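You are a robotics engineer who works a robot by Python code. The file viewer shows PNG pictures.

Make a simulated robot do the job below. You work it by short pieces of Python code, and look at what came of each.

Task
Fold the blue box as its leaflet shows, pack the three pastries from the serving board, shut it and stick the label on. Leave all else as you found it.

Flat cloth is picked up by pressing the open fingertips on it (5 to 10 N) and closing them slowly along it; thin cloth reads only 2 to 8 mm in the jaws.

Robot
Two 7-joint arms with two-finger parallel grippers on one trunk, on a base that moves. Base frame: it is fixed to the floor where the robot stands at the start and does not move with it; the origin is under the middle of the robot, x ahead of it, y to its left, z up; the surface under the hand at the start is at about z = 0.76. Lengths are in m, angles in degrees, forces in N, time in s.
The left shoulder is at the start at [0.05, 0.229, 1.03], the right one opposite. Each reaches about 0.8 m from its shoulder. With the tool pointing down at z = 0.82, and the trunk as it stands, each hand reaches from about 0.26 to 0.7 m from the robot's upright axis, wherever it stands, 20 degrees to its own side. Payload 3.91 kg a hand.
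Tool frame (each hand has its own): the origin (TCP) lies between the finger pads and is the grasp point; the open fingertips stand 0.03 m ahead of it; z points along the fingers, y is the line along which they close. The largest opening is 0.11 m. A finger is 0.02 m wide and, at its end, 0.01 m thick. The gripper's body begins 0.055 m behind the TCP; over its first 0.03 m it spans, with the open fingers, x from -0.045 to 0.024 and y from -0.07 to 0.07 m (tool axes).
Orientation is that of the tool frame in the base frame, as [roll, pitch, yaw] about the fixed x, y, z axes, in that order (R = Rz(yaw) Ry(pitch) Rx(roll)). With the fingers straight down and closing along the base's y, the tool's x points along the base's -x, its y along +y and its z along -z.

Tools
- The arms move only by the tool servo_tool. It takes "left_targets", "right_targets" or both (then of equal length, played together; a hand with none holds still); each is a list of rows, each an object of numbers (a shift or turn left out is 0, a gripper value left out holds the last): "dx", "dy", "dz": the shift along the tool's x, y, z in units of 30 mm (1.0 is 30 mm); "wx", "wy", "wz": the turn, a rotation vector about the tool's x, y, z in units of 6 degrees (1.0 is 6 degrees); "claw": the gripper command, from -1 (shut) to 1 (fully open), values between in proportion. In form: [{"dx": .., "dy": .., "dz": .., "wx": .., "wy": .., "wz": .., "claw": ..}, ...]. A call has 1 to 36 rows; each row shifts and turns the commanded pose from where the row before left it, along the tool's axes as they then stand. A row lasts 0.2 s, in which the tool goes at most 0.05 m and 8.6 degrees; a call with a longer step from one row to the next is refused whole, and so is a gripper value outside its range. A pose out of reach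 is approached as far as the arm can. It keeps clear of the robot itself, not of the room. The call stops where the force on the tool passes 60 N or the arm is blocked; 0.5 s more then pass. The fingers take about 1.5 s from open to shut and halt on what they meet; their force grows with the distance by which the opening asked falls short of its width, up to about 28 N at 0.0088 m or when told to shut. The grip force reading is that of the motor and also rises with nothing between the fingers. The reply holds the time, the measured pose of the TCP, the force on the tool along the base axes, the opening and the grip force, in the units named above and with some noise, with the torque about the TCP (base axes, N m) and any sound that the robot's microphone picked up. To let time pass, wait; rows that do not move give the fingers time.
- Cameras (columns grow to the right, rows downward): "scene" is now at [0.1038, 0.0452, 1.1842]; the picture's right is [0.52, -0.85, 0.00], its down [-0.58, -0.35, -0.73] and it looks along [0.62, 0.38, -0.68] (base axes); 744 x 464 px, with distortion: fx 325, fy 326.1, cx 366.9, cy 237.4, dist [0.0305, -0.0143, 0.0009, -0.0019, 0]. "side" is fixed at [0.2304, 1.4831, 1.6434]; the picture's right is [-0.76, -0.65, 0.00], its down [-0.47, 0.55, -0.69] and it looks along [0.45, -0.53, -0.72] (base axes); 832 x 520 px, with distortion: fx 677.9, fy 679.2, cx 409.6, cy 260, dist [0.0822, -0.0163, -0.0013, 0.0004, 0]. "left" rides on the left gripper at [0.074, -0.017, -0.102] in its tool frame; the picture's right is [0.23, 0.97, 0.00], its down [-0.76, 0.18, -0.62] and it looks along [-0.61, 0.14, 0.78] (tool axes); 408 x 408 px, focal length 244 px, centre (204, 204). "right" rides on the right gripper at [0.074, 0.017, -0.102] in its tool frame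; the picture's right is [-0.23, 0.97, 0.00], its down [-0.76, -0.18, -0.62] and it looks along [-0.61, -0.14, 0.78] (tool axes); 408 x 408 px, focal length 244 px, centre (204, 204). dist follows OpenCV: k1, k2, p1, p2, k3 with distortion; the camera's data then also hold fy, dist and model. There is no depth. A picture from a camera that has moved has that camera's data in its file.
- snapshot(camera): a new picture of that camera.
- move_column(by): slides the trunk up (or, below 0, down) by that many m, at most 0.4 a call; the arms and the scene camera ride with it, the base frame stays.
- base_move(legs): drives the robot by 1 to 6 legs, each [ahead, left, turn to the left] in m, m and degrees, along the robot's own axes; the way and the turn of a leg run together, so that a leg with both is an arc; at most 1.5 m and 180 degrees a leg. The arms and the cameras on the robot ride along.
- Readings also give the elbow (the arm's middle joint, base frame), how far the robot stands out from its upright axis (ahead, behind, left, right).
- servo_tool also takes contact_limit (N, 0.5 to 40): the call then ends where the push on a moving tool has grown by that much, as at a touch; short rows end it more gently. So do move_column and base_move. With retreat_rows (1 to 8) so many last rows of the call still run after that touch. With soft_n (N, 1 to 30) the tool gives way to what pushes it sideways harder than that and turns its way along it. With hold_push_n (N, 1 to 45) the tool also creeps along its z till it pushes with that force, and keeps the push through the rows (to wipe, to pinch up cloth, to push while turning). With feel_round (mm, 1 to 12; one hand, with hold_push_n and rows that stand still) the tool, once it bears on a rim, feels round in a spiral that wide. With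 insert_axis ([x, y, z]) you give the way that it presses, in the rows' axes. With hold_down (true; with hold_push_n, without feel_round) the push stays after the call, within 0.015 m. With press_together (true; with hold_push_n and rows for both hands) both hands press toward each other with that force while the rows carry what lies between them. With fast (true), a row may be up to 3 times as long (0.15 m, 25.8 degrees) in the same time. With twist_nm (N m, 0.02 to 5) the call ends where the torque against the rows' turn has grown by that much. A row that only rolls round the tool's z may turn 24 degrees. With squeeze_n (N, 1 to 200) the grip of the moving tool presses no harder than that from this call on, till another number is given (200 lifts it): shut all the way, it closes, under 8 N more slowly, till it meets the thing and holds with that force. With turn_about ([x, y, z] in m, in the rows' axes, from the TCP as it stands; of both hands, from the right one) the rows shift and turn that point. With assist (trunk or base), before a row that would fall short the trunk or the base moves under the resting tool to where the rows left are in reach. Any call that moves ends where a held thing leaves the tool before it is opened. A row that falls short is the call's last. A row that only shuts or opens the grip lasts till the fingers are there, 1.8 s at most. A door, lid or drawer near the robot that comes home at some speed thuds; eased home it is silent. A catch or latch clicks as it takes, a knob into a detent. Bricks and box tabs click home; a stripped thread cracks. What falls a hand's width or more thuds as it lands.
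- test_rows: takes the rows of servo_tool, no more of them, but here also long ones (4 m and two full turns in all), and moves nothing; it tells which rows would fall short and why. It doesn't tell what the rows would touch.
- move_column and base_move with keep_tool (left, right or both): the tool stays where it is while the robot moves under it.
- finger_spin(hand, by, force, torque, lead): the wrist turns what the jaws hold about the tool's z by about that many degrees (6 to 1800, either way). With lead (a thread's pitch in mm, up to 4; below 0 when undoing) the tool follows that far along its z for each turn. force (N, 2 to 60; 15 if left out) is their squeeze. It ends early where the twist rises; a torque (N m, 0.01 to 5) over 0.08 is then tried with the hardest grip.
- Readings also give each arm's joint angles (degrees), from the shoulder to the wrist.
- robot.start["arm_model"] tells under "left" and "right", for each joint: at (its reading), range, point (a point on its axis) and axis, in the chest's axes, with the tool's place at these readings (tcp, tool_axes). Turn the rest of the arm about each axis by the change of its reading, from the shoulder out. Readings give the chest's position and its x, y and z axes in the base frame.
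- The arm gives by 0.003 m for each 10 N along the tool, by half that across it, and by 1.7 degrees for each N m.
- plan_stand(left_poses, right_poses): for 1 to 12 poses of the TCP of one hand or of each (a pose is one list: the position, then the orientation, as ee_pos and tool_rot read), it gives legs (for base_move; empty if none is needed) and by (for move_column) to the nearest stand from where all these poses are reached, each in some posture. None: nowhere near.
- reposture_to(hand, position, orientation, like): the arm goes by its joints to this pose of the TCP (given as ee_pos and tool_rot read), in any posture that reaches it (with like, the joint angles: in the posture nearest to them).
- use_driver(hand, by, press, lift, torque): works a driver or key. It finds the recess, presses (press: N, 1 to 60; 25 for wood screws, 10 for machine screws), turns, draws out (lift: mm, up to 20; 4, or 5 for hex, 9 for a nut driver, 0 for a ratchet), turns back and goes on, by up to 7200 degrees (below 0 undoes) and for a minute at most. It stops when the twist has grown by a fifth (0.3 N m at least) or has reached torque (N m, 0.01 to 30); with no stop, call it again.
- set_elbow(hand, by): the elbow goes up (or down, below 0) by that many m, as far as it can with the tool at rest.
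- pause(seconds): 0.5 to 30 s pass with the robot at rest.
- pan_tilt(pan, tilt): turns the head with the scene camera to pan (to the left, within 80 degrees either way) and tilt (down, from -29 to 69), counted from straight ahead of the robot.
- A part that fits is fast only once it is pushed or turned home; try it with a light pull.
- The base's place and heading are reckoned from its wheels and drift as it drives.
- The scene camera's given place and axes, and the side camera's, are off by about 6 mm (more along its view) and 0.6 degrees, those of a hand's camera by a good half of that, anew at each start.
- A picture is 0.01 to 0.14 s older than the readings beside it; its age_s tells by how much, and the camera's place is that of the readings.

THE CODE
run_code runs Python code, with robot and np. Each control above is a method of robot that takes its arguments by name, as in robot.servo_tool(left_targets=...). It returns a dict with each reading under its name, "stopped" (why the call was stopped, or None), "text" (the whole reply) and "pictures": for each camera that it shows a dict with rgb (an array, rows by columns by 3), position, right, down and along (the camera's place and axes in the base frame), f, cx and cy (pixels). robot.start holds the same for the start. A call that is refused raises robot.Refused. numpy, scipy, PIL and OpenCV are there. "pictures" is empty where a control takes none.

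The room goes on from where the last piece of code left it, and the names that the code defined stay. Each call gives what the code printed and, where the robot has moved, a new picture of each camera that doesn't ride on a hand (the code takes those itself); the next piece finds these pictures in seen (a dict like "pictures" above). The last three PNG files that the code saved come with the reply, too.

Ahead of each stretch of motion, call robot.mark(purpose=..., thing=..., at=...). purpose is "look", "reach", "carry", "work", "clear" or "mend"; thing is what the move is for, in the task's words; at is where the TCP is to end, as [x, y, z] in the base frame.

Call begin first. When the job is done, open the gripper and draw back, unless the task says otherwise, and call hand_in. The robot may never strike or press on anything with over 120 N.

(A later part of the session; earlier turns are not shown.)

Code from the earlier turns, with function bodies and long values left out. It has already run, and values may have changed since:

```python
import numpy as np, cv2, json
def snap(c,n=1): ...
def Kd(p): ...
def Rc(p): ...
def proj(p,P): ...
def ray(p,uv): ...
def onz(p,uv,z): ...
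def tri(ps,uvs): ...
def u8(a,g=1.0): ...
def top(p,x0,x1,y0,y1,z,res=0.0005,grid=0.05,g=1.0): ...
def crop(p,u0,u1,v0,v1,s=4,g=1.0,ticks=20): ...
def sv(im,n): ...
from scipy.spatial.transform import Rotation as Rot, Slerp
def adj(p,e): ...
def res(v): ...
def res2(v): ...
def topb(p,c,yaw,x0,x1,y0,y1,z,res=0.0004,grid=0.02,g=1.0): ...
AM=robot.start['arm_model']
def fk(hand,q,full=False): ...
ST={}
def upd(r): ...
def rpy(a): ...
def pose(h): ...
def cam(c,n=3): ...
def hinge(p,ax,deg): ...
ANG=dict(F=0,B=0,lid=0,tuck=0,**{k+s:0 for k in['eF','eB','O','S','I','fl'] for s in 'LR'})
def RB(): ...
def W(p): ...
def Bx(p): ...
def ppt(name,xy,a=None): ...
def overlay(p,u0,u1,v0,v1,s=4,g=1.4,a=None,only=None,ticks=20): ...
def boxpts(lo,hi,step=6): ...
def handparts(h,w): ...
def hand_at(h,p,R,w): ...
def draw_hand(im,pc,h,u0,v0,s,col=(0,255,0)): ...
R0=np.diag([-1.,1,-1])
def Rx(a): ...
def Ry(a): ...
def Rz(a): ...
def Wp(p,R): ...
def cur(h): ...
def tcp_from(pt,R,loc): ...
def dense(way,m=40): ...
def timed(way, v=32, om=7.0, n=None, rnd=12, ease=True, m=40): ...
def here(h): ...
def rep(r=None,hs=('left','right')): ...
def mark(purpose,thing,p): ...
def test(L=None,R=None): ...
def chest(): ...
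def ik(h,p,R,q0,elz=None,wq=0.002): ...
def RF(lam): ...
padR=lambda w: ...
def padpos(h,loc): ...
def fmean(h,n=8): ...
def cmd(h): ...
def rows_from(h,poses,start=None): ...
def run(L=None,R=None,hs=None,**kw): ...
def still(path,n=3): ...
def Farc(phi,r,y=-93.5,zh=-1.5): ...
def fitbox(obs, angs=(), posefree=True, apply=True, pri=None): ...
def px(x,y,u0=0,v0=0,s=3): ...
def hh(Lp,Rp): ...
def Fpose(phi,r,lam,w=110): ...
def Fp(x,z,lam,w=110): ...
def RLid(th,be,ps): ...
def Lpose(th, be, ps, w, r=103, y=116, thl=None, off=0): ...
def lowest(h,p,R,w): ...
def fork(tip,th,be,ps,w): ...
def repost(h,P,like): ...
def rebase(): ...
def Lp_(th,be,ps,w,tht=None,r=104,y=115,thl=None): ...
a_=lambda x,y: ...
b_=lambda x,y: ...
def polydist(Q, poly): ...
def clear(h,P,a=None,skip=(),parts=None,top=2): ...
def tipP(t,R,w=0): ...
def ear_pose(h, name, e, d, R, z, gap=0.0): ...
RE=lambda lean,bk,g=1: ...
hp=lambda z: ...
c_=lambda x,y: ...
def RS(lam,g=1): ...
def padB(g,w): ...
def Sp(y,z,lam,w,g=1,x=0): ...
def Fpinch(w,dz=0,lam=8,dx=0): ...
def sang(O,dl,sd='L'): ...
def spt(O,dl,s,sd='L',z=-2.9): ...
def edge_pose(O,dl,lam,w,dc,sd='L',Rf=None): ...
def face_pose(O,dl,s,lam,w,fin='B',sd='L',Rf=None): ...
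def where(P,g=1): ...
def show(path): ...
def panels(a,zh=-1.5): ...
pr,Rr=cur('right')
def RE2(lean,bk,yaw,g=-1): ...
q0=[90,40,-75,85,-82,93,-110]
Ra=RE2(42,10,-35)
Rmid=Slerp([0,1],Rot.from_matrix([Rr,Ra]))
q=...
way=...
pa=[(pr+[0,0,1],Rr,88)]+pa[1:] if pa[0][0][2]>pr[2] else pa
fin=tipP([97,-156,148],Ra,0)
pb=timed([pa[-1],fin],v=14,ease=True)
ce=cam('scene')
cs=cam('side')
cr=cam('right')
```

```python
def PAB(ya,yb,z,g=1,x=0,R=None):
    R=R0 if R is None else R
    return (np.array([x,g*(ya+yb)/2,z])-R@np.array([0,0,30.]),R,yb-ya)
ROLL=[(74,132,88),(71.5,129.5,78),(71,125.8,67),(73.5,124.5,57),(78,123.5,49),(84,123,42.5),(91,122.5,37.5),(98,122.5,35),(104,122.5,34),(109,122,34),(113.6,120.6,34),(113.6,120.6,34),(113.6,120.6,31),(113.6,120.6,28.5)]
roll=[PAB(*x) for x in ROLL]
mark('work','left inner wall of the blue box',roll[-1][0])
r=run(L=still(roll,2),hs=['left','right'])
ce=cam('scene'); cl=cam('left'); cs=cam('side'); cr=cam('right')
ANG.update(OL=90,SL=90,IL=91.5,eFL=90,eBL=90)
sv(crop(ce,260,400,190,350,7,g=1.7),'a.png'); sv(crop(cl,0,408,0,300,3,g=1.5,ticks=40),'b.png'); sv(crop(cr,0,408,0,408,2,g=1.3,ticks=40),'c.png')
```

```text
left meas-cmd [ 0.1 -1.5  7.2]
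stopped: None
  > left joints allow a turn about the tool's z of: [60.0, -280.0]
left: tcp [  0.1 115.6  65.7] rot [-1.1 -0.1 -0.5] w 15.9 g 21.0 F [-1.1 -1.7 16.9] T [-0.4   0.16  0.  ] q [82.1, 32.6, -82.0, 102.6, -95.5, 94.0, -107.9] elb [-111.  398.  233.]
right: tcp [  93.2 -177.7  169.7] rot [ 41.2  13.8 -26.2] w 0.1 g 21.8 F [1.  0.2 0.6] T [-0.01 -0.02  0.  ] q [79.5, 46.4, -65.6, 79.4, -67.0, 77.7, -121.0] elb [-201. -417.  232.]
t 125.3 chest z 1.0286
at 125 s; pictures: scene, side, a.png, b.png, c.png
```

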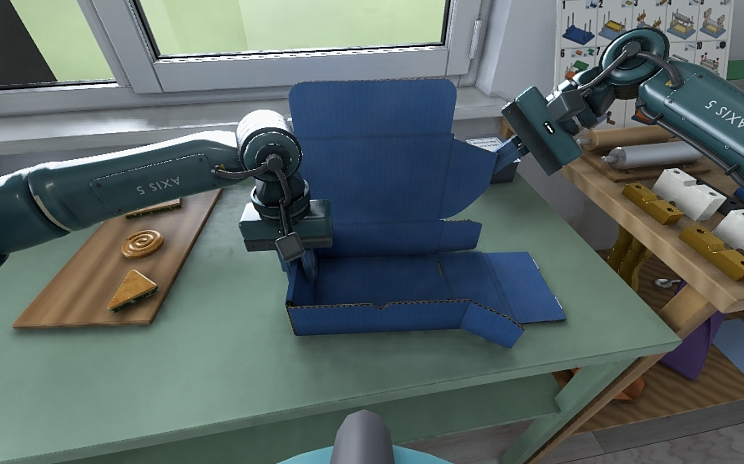

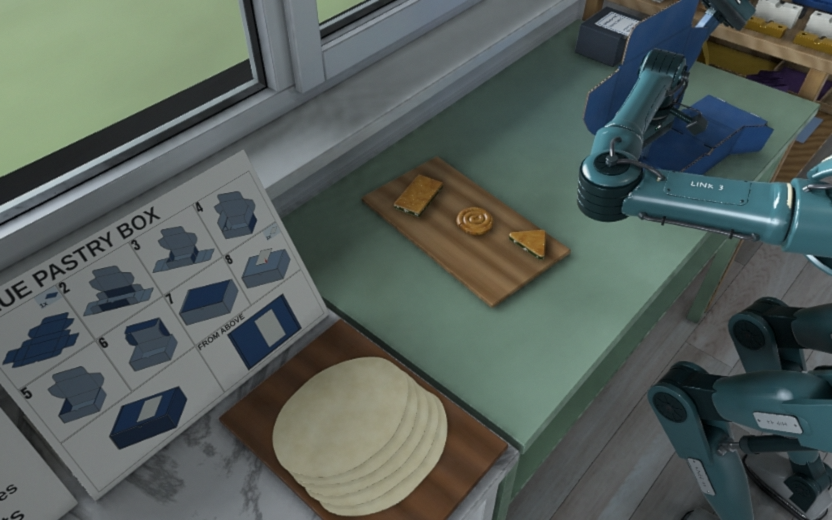

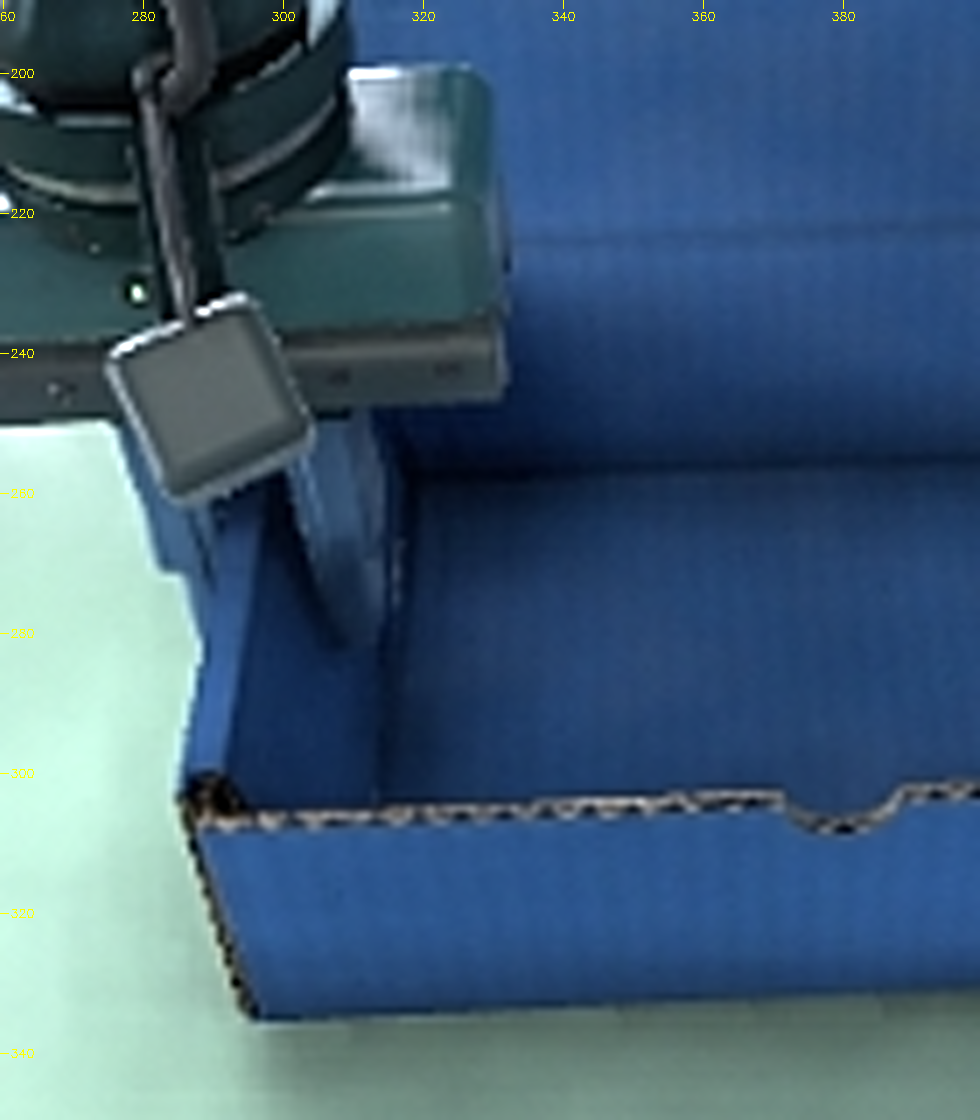

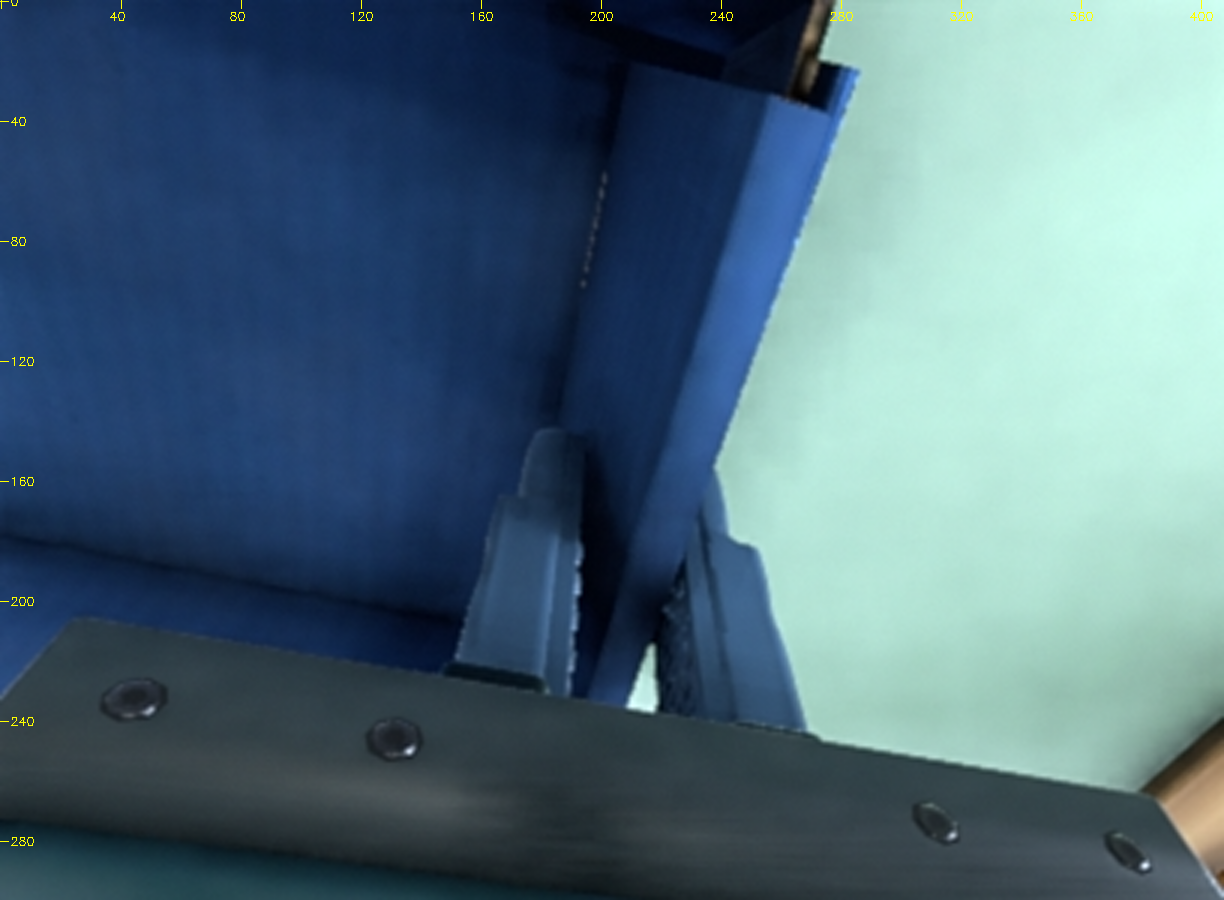

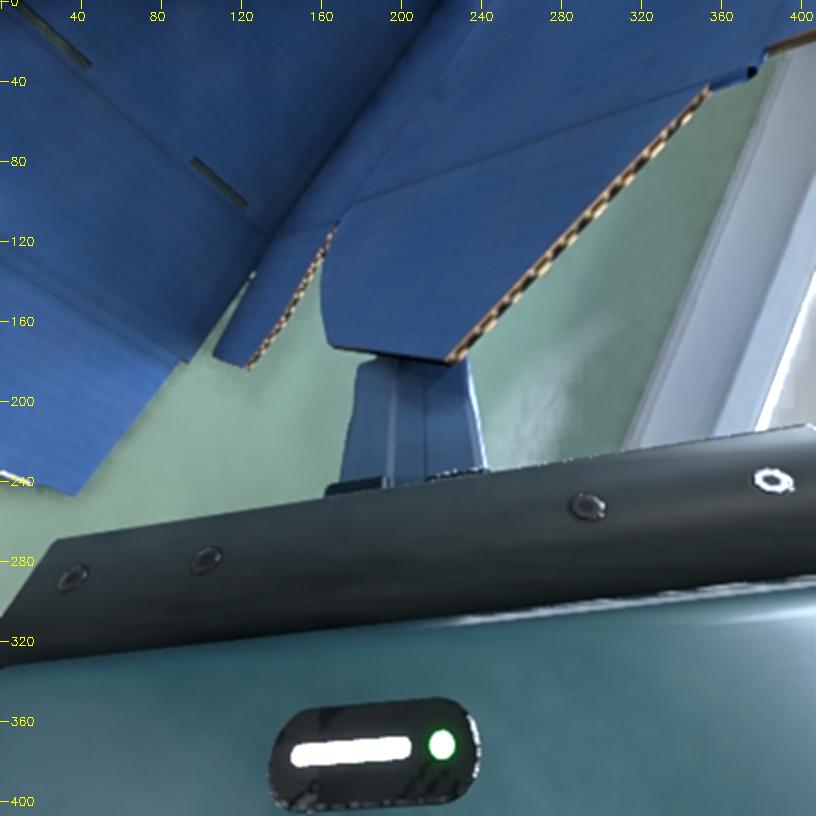

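```python
R2_=[(102.5,123.5,35),(98.5,123.5,29),(95,123,20),(95,123,12),(101,122.5,12),(107,122,13),(113.6,120.6,14)]
roll2=[PAB(*x) for x in R2_]
mark('work','left inner wall of the blue box',roll2[-1][0])
r=run(L=still(roll2,3),hs=['left'])
ce=cam('scene'); cl=cam('left')
sv(crop(ce,260,400,190,350,7,g=1.7),'a.png'); sv(crop(cl,100,330,0,260,4,g=1.7,ticks=40),'b.png')
```

```text
left meas-cmd [ 0.6 -2.4 -0.5]
stopped: None
  > left joints allow a turn about the tool's z of: [60.0, -280.0]
left: tcp [  0.6 114.7  43.5] rot [-0.  -0.4 -0.3] w 9.0 g 8.5 F [-0.9 -1.4  2.8] T [ 0.02 -0.04 -0.02] q [80.3, 32.2, -83.8, 102.2, -98.0, 92.6, -107.6] elb [-109.  395.  221.]
t 127.4 chest z 1.0288
at 127 s; pictures: scene, side, a.png, b.png
```

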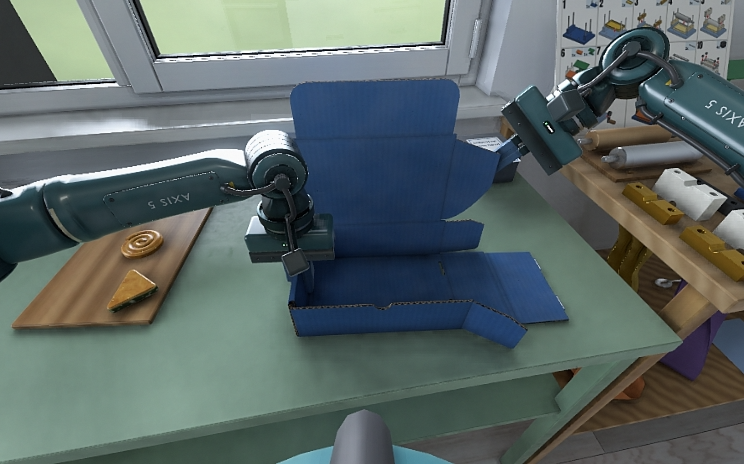

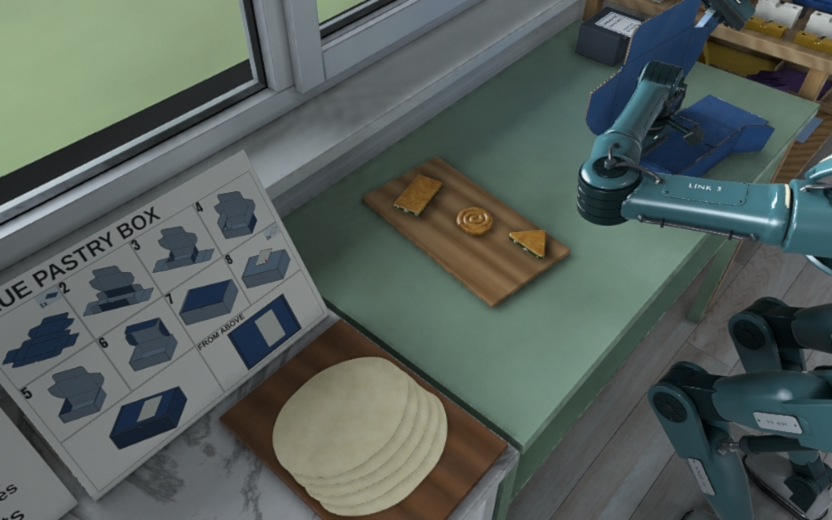

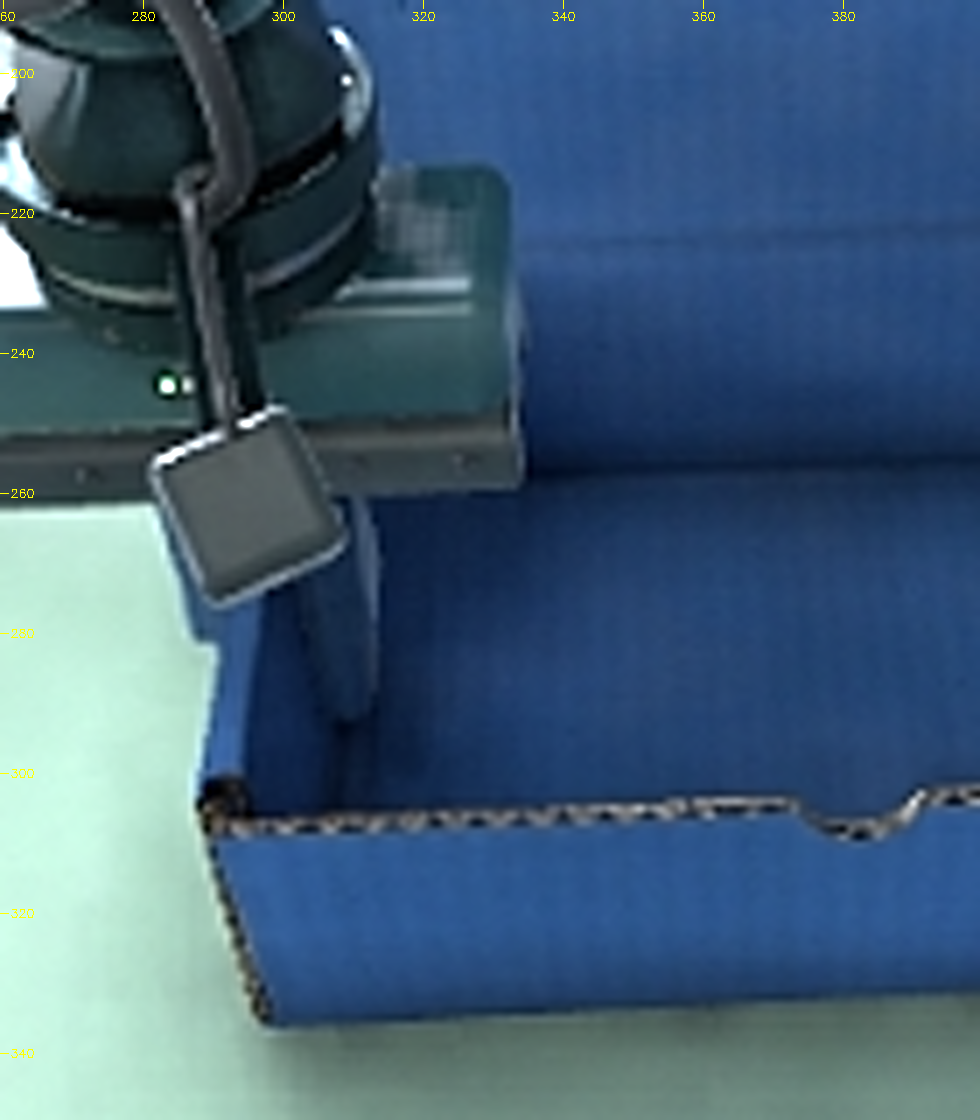

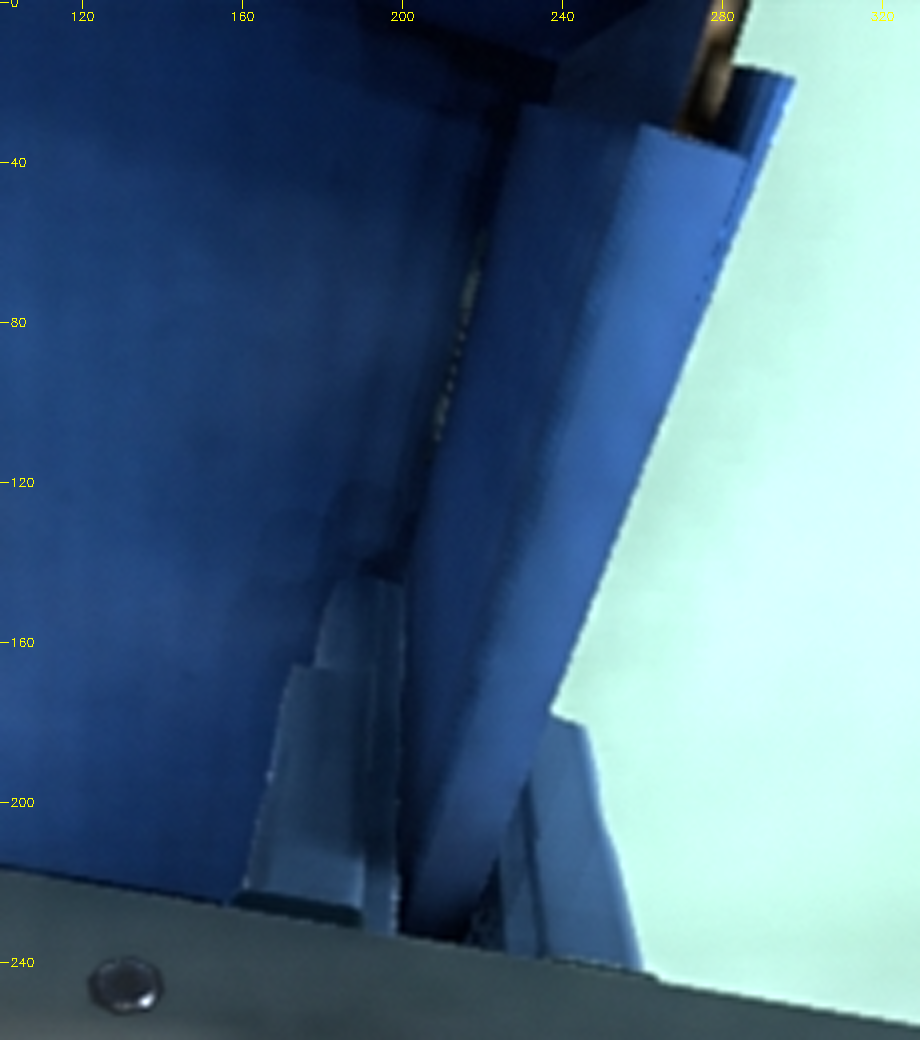

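```python
print(r['text']); print([k for k in r.keys()])
cl=cam('left',8)
sv(crop(cl,180,310,0,130,8,g=2.5,ticks=10),'b.png')
sv(overlay(cl,180,310,0,130,8,g=2.5,ticks=10,only=['OL','SL','IL','sLf','F']),'c.png')
```

```text
clock: 127.4
left_ee_pos: [0.5732, 0.4169, 0.8059]
left_tool_rot: [-180.0, 0.4, 172.1]
left_ft_force: [-1.1, -1.3, 2.8]
left_mean force: [-0.18, -2.05, 3.23]
left_torque: [0.01, -0.04, -0.02]
left_width: 0.009
left_grasp_force: 8.5
left_joint angles: [80.3, 32.2, -83.8, 102.2, -98.0, 92.6, -107.6]
left_elbow: [0.501, 0.7089, 0.9837]
right_ee_pos: [0.6271, 0.1148, 0.931]
right_tool_rot: [138.9, -13.8, 146.1]
right_ft_force: [0.3, -0.4, 0.2]
right_mean force: [-0.21, 0.19, -0.06]
right_torque: [0.0, 0.02, -0.01]
right_width: 0.0001
right_grasp_force: 22.3
right_joint angles: [79.6, 46.4, -65.6, 79.4, -67.0, 77.7, -120.9]
right_elbow: [0.3063, -0.085, 0.9959]
left joints allow a turn about the tool's z of: [60.0, -280.0]
trunk travel left (down, up): [-0.25, 0.253]
robot x, y, heading: [0.1186, 0.4011, -10.7]
stands out: [0.595, 0.295, 0.437, 0.511]
chest position: [0.1167, 0.3994, 1.0288]
chest axes: [[0.9823, -0.1871, 0.0003], [0.1871, 0.9823, 0.0002], [-0.0003, -0.0002, 1.0]]
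head pan, tilt: [-0.1, 42.0]
['stopped', 'text', 'clock', 'left_ee_pos', 'left_tool_rot', 'left_ft_force', 'left_mean force', 'left_torque', 'left_width', 'left_grasp_force', 'left_joint angles', 'left_elbow', 'right_ee_pos', 'right_tool_rot', 'right_ft_force', 'right_mean force', 'right_torque', 'right_width', 'right_grasp_force', 'right_joint angles', 'right_elbow', "left joints allow a turn about the tool's z of", 'trunk travel left (down, up)', 'robot x, y, heading', 'stands out', 'chest position', 'chest axes', 'head pan, tilt', 'pictures']
at 127 s; pictures: b.png, c.png
```

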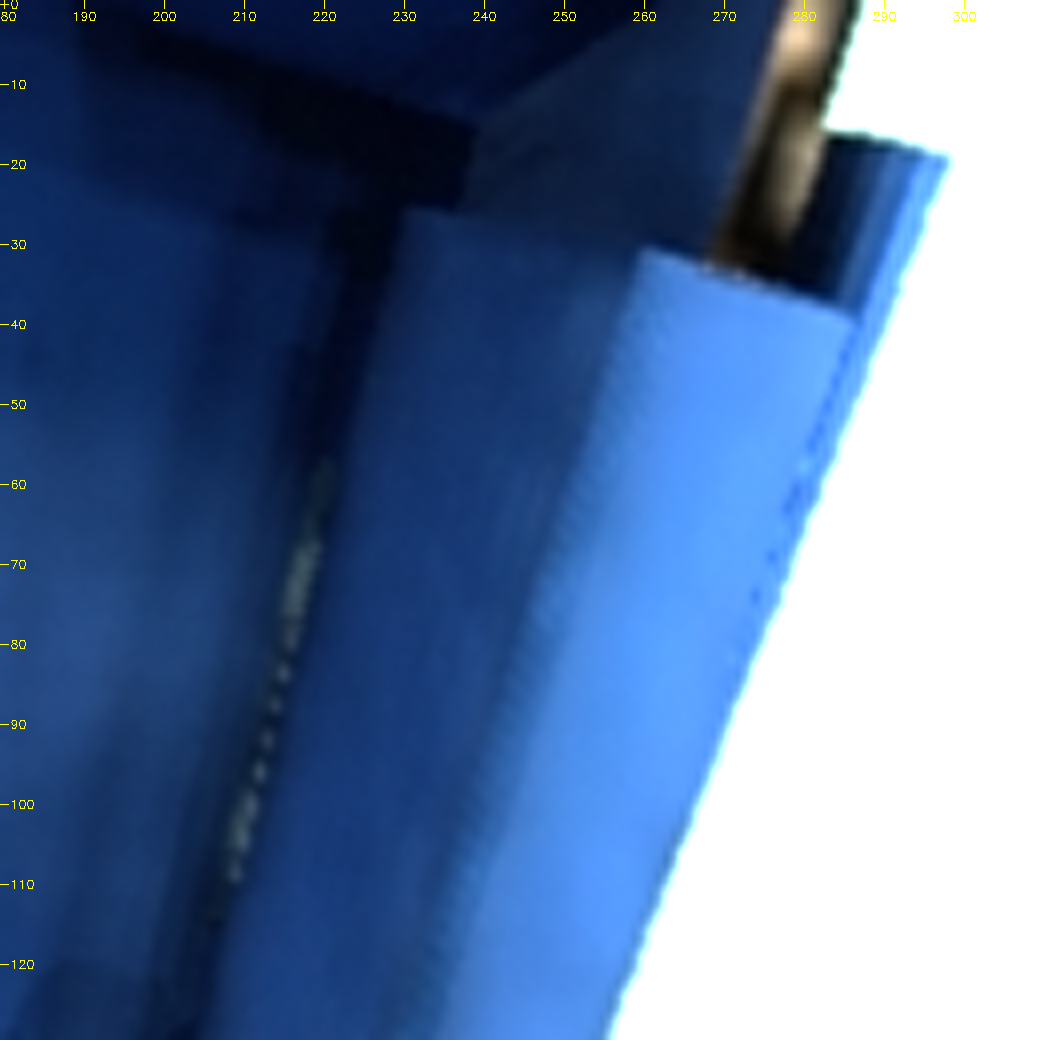

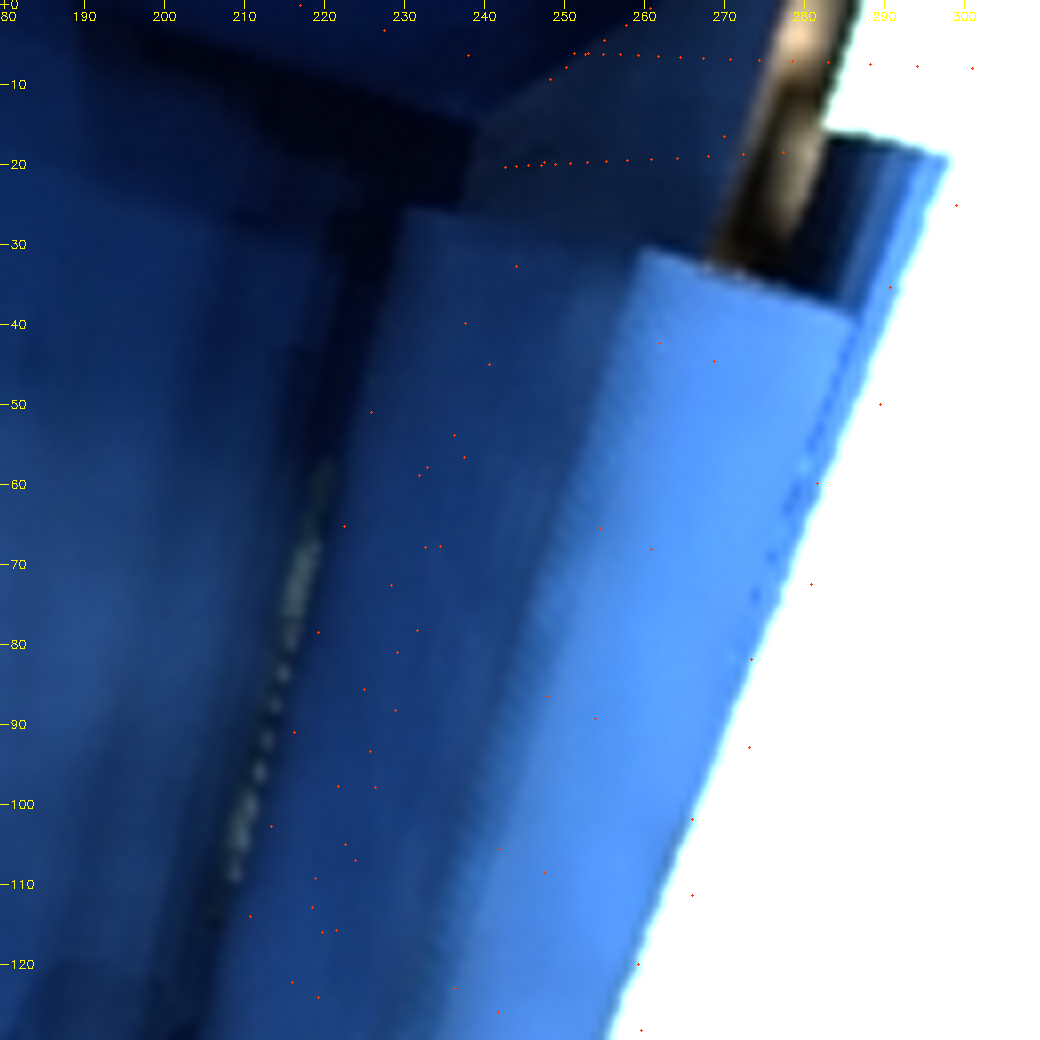

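```python
def rep(r=None,hs=('left','right')):
    if r is not None:
        print('stopped:',r.get('stopped'))
        for l in r['text'].split('\n'):
            k=l.split(':')[0]
            if not(k.startswith('left_') or k.startswith('right_') or 'joints allow' in k or k in('clock','trunk travel left (down, up)','robot x, y, heading','stands out','chest position','chest axes','head pan, tilt')) or 'sound' in l or 'click' in l: print('  >',l)
    for h in hs:
        p,R=cur(h); e=Rot.from_matrix(R@R0.T).as_euler('xyz',degrees=True)
        F=r[h+'_mean force'] if (r is not None and h+'_mean force' in r) else ST[h+'_ft_force']
        print(f"{h}: tcp {np.round(p,1)} rot {np.round(e,1)} w {ST[h+'_width']*1000:.1f} g {ST[h+'_grasp_force']} F {np.round(RB().T@np.array(F),1)} T {np.round(RB().T@np.array(ST[h+'_torque']),2)} q {ST[h+'_joint angles']} elb {np.round(Bx(ST[h+'_elbow']))}")
    print('t',ST['clock'],'chest z',ST['chest position'][2])
dn=[(np.array([0,118.,41]),R0,None),(np.array([0,119.5,38]),R0,None),(np.array([0,121.,35.5]),R0,None)]
mark('work','left inner wall of the blue box',dn[-1][0])
r=run(L=still(dn,3),hs=['left'])
cl=cam('left',6); ce=cam('scene')
sv(crop(cl,180,310,0,130,8,g=2.5,ticks=10),'b.png'); sv(crop(ce,260,400,190,350,7,g=1.7),'a.png')
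```

```text
left meas-cmd [ 1.1 -3.6  5. ]
stopped: None
left: tcp [  1.1 117.4  40.5] rot [-0.5 -0.6 -0.4] w 9.4 g 9.5 F [-0.8 -5.4 13.8] T [-0.06  0.02 -0.01] q [80.0, 32.7, -83.8, 102.5, -98.4, 91.8, -108.0] elb [-110.  399.  219.]
t 128.7 chest z 1.0282
at 129 s; pictures: scene, side, b.png, a.png
```

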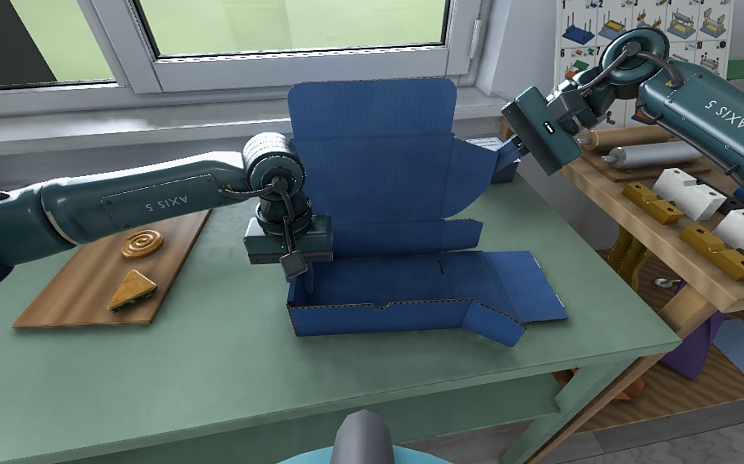

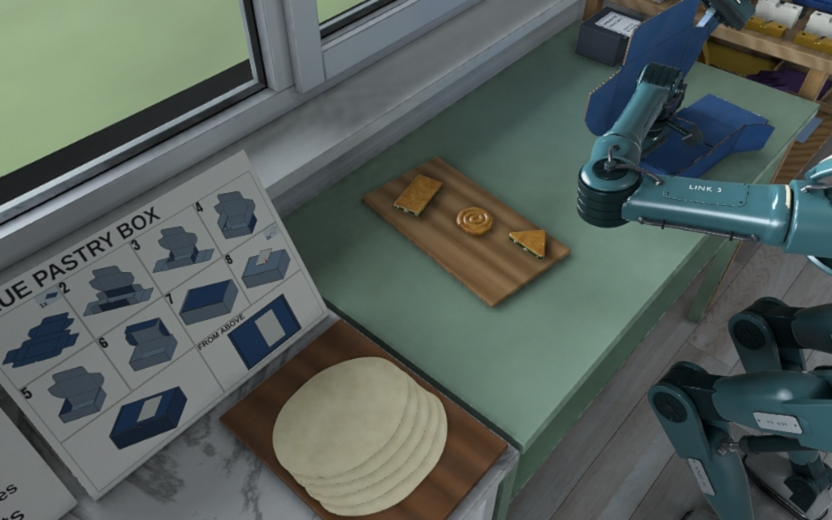

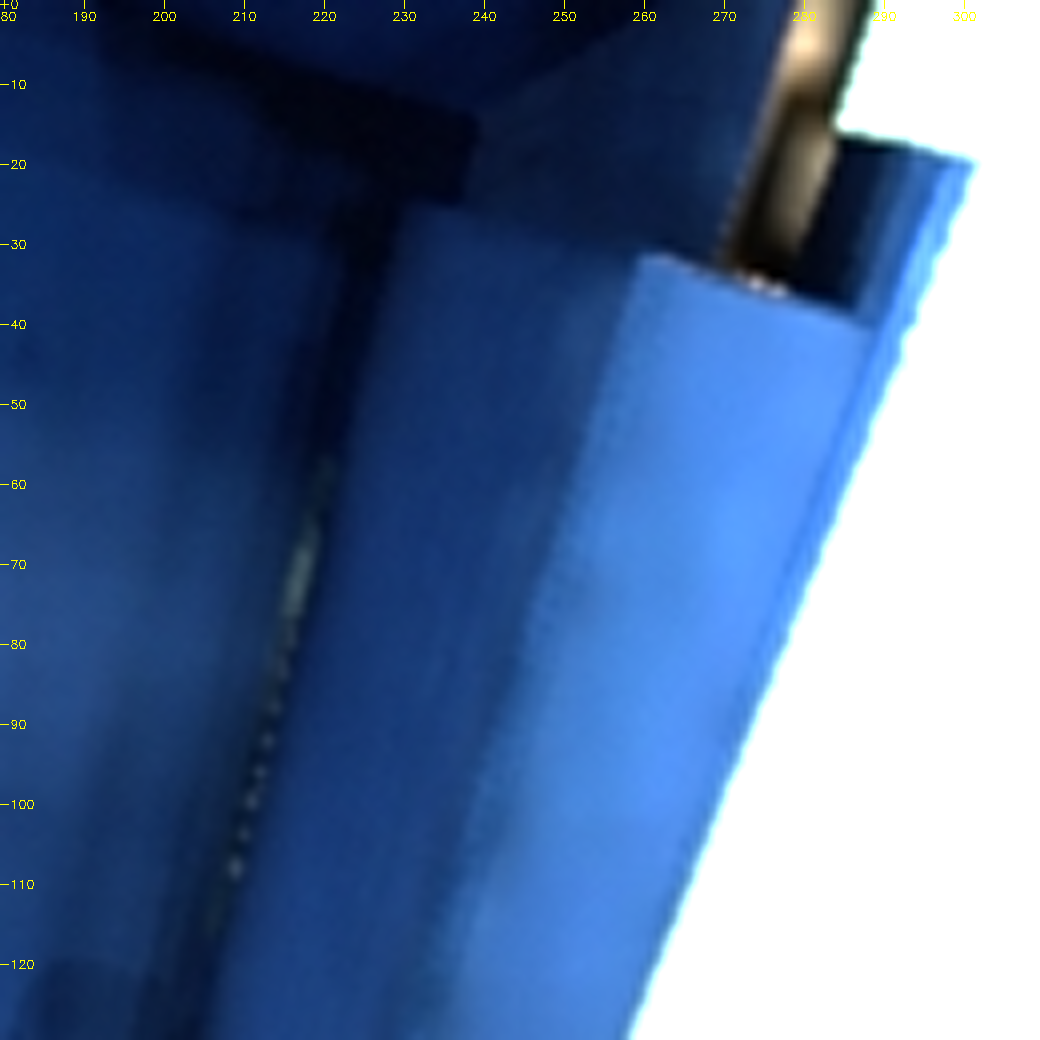

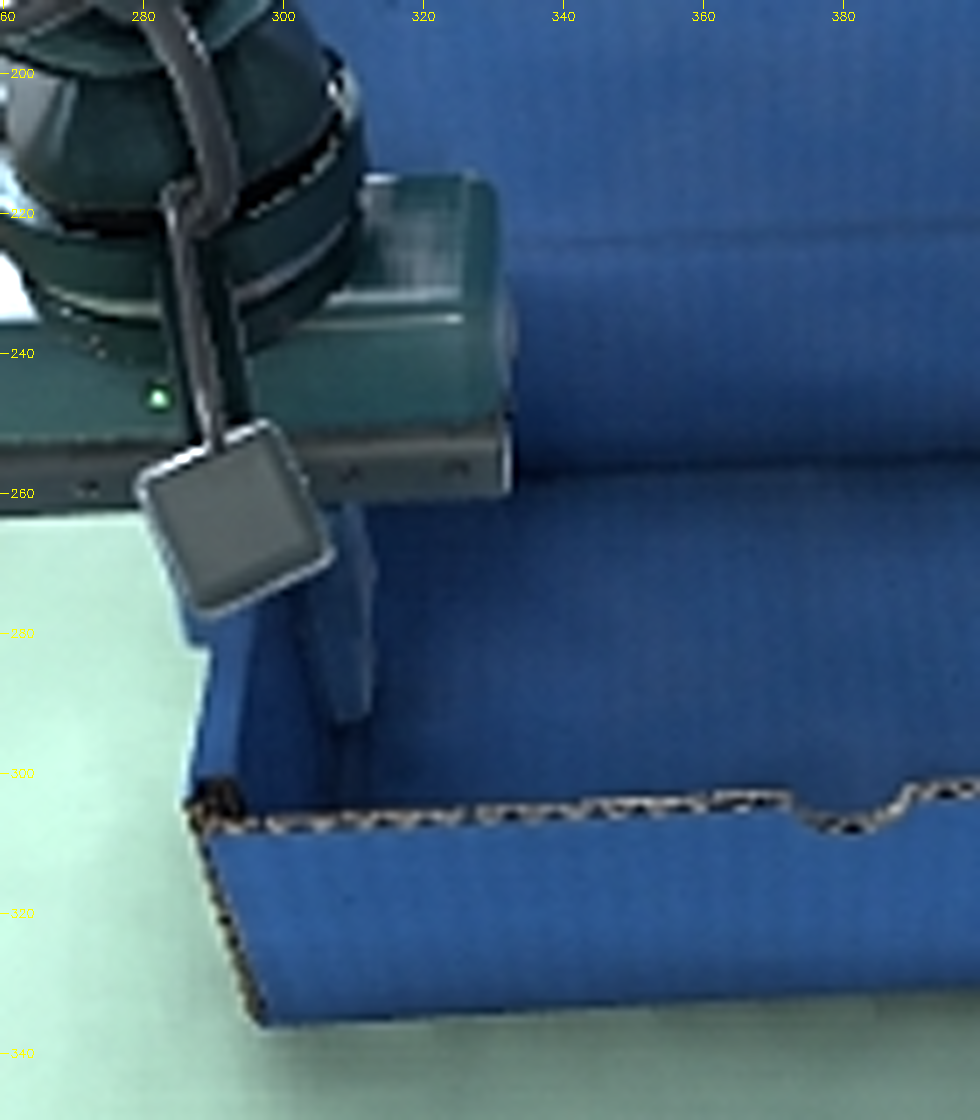

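```python
ce=cam('scene',16); cl=cam('left',8); cs=cam('side',8); cr=cam('right',6)
sv(crop(ce,278,318,284,324,24,g=2.2,ticks=5),'a.png')
sv(crop(cs,630,730,140,215,11,g=2.2,ticks=10),'b.png')
sv(crop(cl,150,330,0,260,4,g=2.2,ticks=20),'c.png')
print(Bx(ce['position']),Bx(cl['position']),Bx(cs['position']),Bx(cr['position']))
```

```text
[-334.9645   30.9717  420.186 ] [-73.6199  98.6865 144.4078] [-483.2103 1124.9647  880.6958] [  22.2611 -205.851   271.8972]
at 129 s; pictures: a.png, b.png, c.png
```

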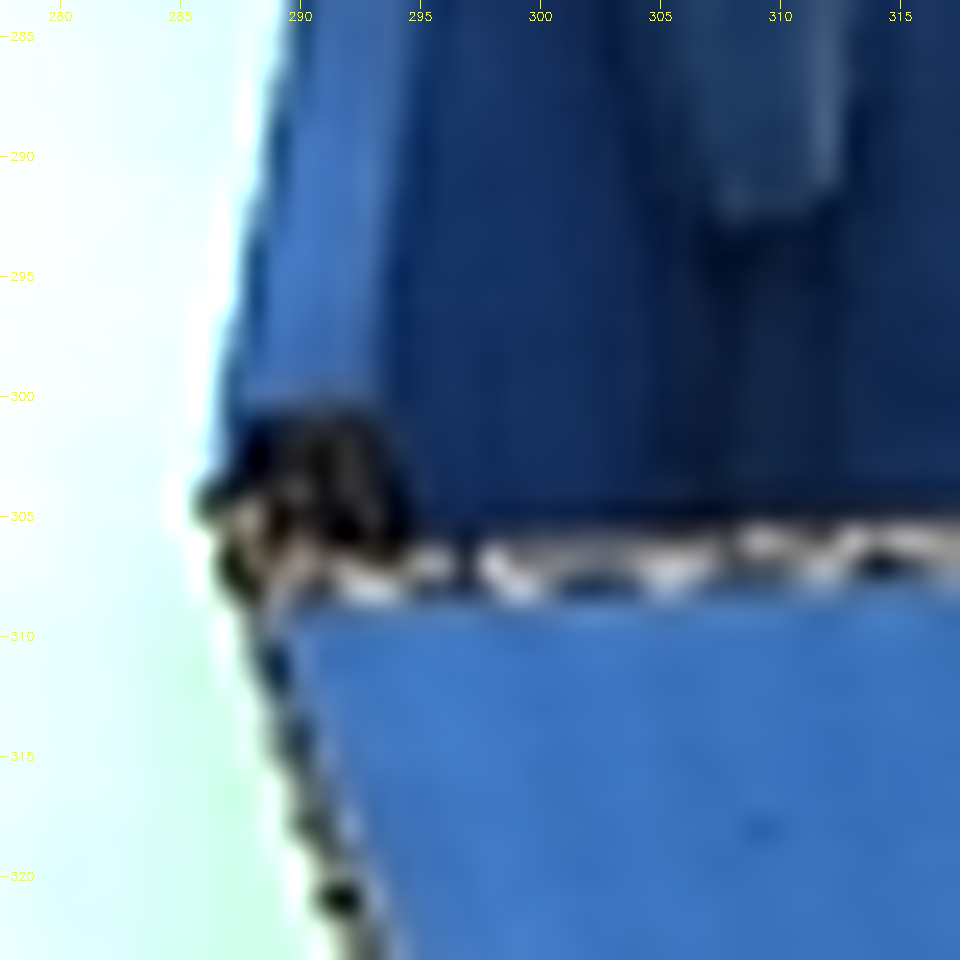

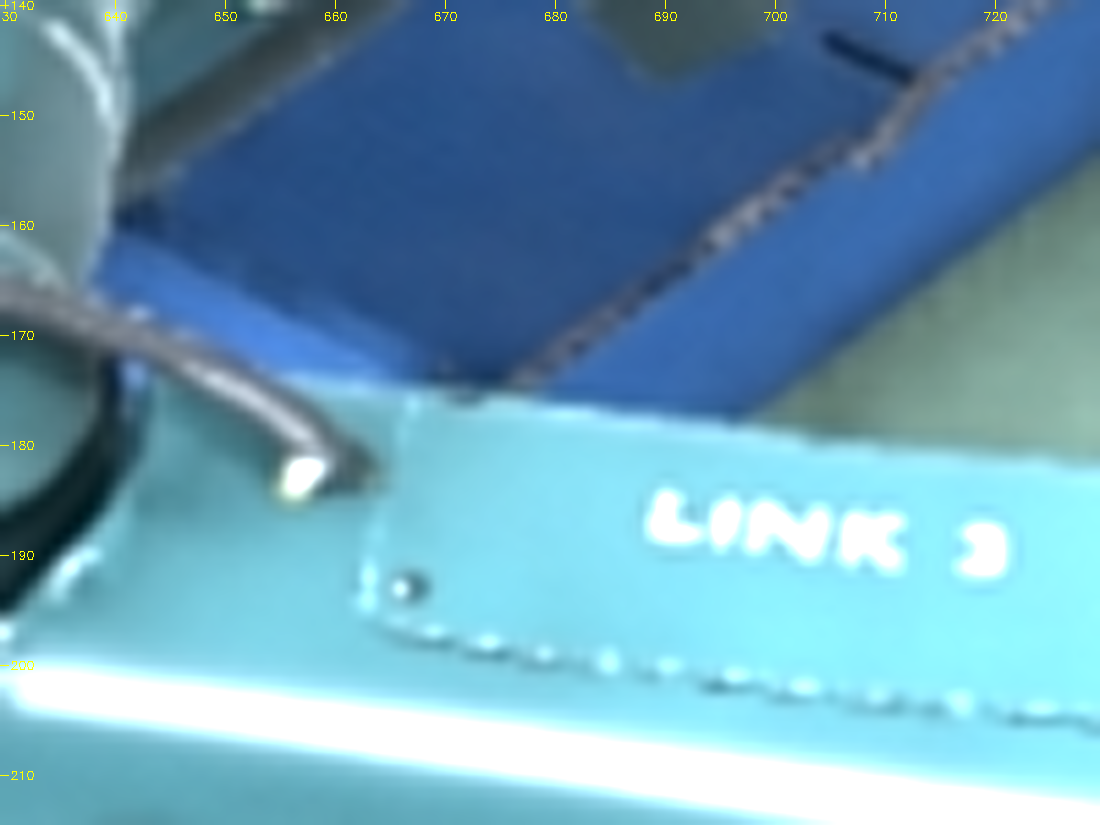

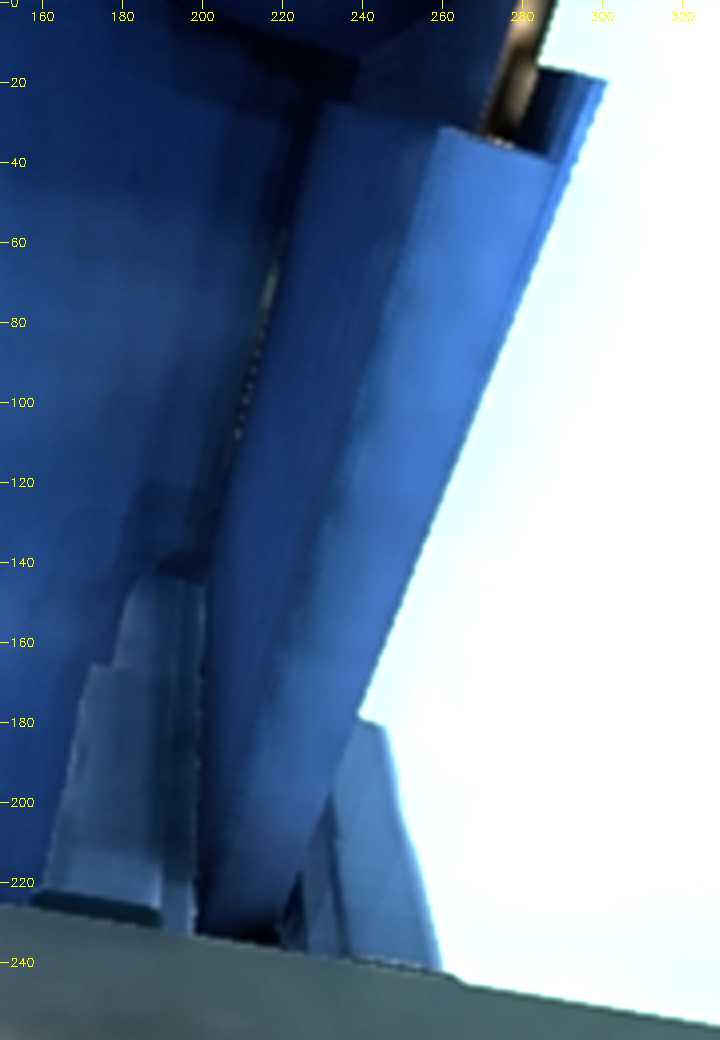

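```python
def TL(y,z,lam,w,g=1,x=0): return tipP([x,g*y,z],RS(lam,g),w)
tl=[TL(118,11,-2,10.5),TL(119,13,-4,10.5),TL(120,13.5,-5.5,10.5),TL(120,13.5,-5.5,10.5),TL(120,10,-5.5,10.5),TL(120,6,-5.5,10.5),TL(120,2,-5.5,10.5)]
mark('work','left inner wall of the blue box',tl[-1][0])
r=run(L=still(tl,3),hs=['left'])
cl=cam('left',6); ce=cam('scene',10)
sv(crop(cl,150,330,0,260,4,g=2.2,ticks=20),'b.png'); sv(crop(ce,278,318,284,324,24,g=2.2,ticks=5),'a.png')
```

```text
left meas-cmd [ 0.8 -0.7  5.6]
stopped: None
left: tcp [  0.8 116.4  37.5] rot [ 4.4 -0.6 -0. ] w 13.4 g 7.9 F [-1.   4.1 12.7] T [-0.61  0.01  0.03] q [80.9, 29.9, -85.9, 100.8, -99.6, 95.1, -106.3] elb [-101.  385.  223.]
t 130.8 chest z 1.0287
at 131 s; pictures: scene, side, b.png, a.png
```

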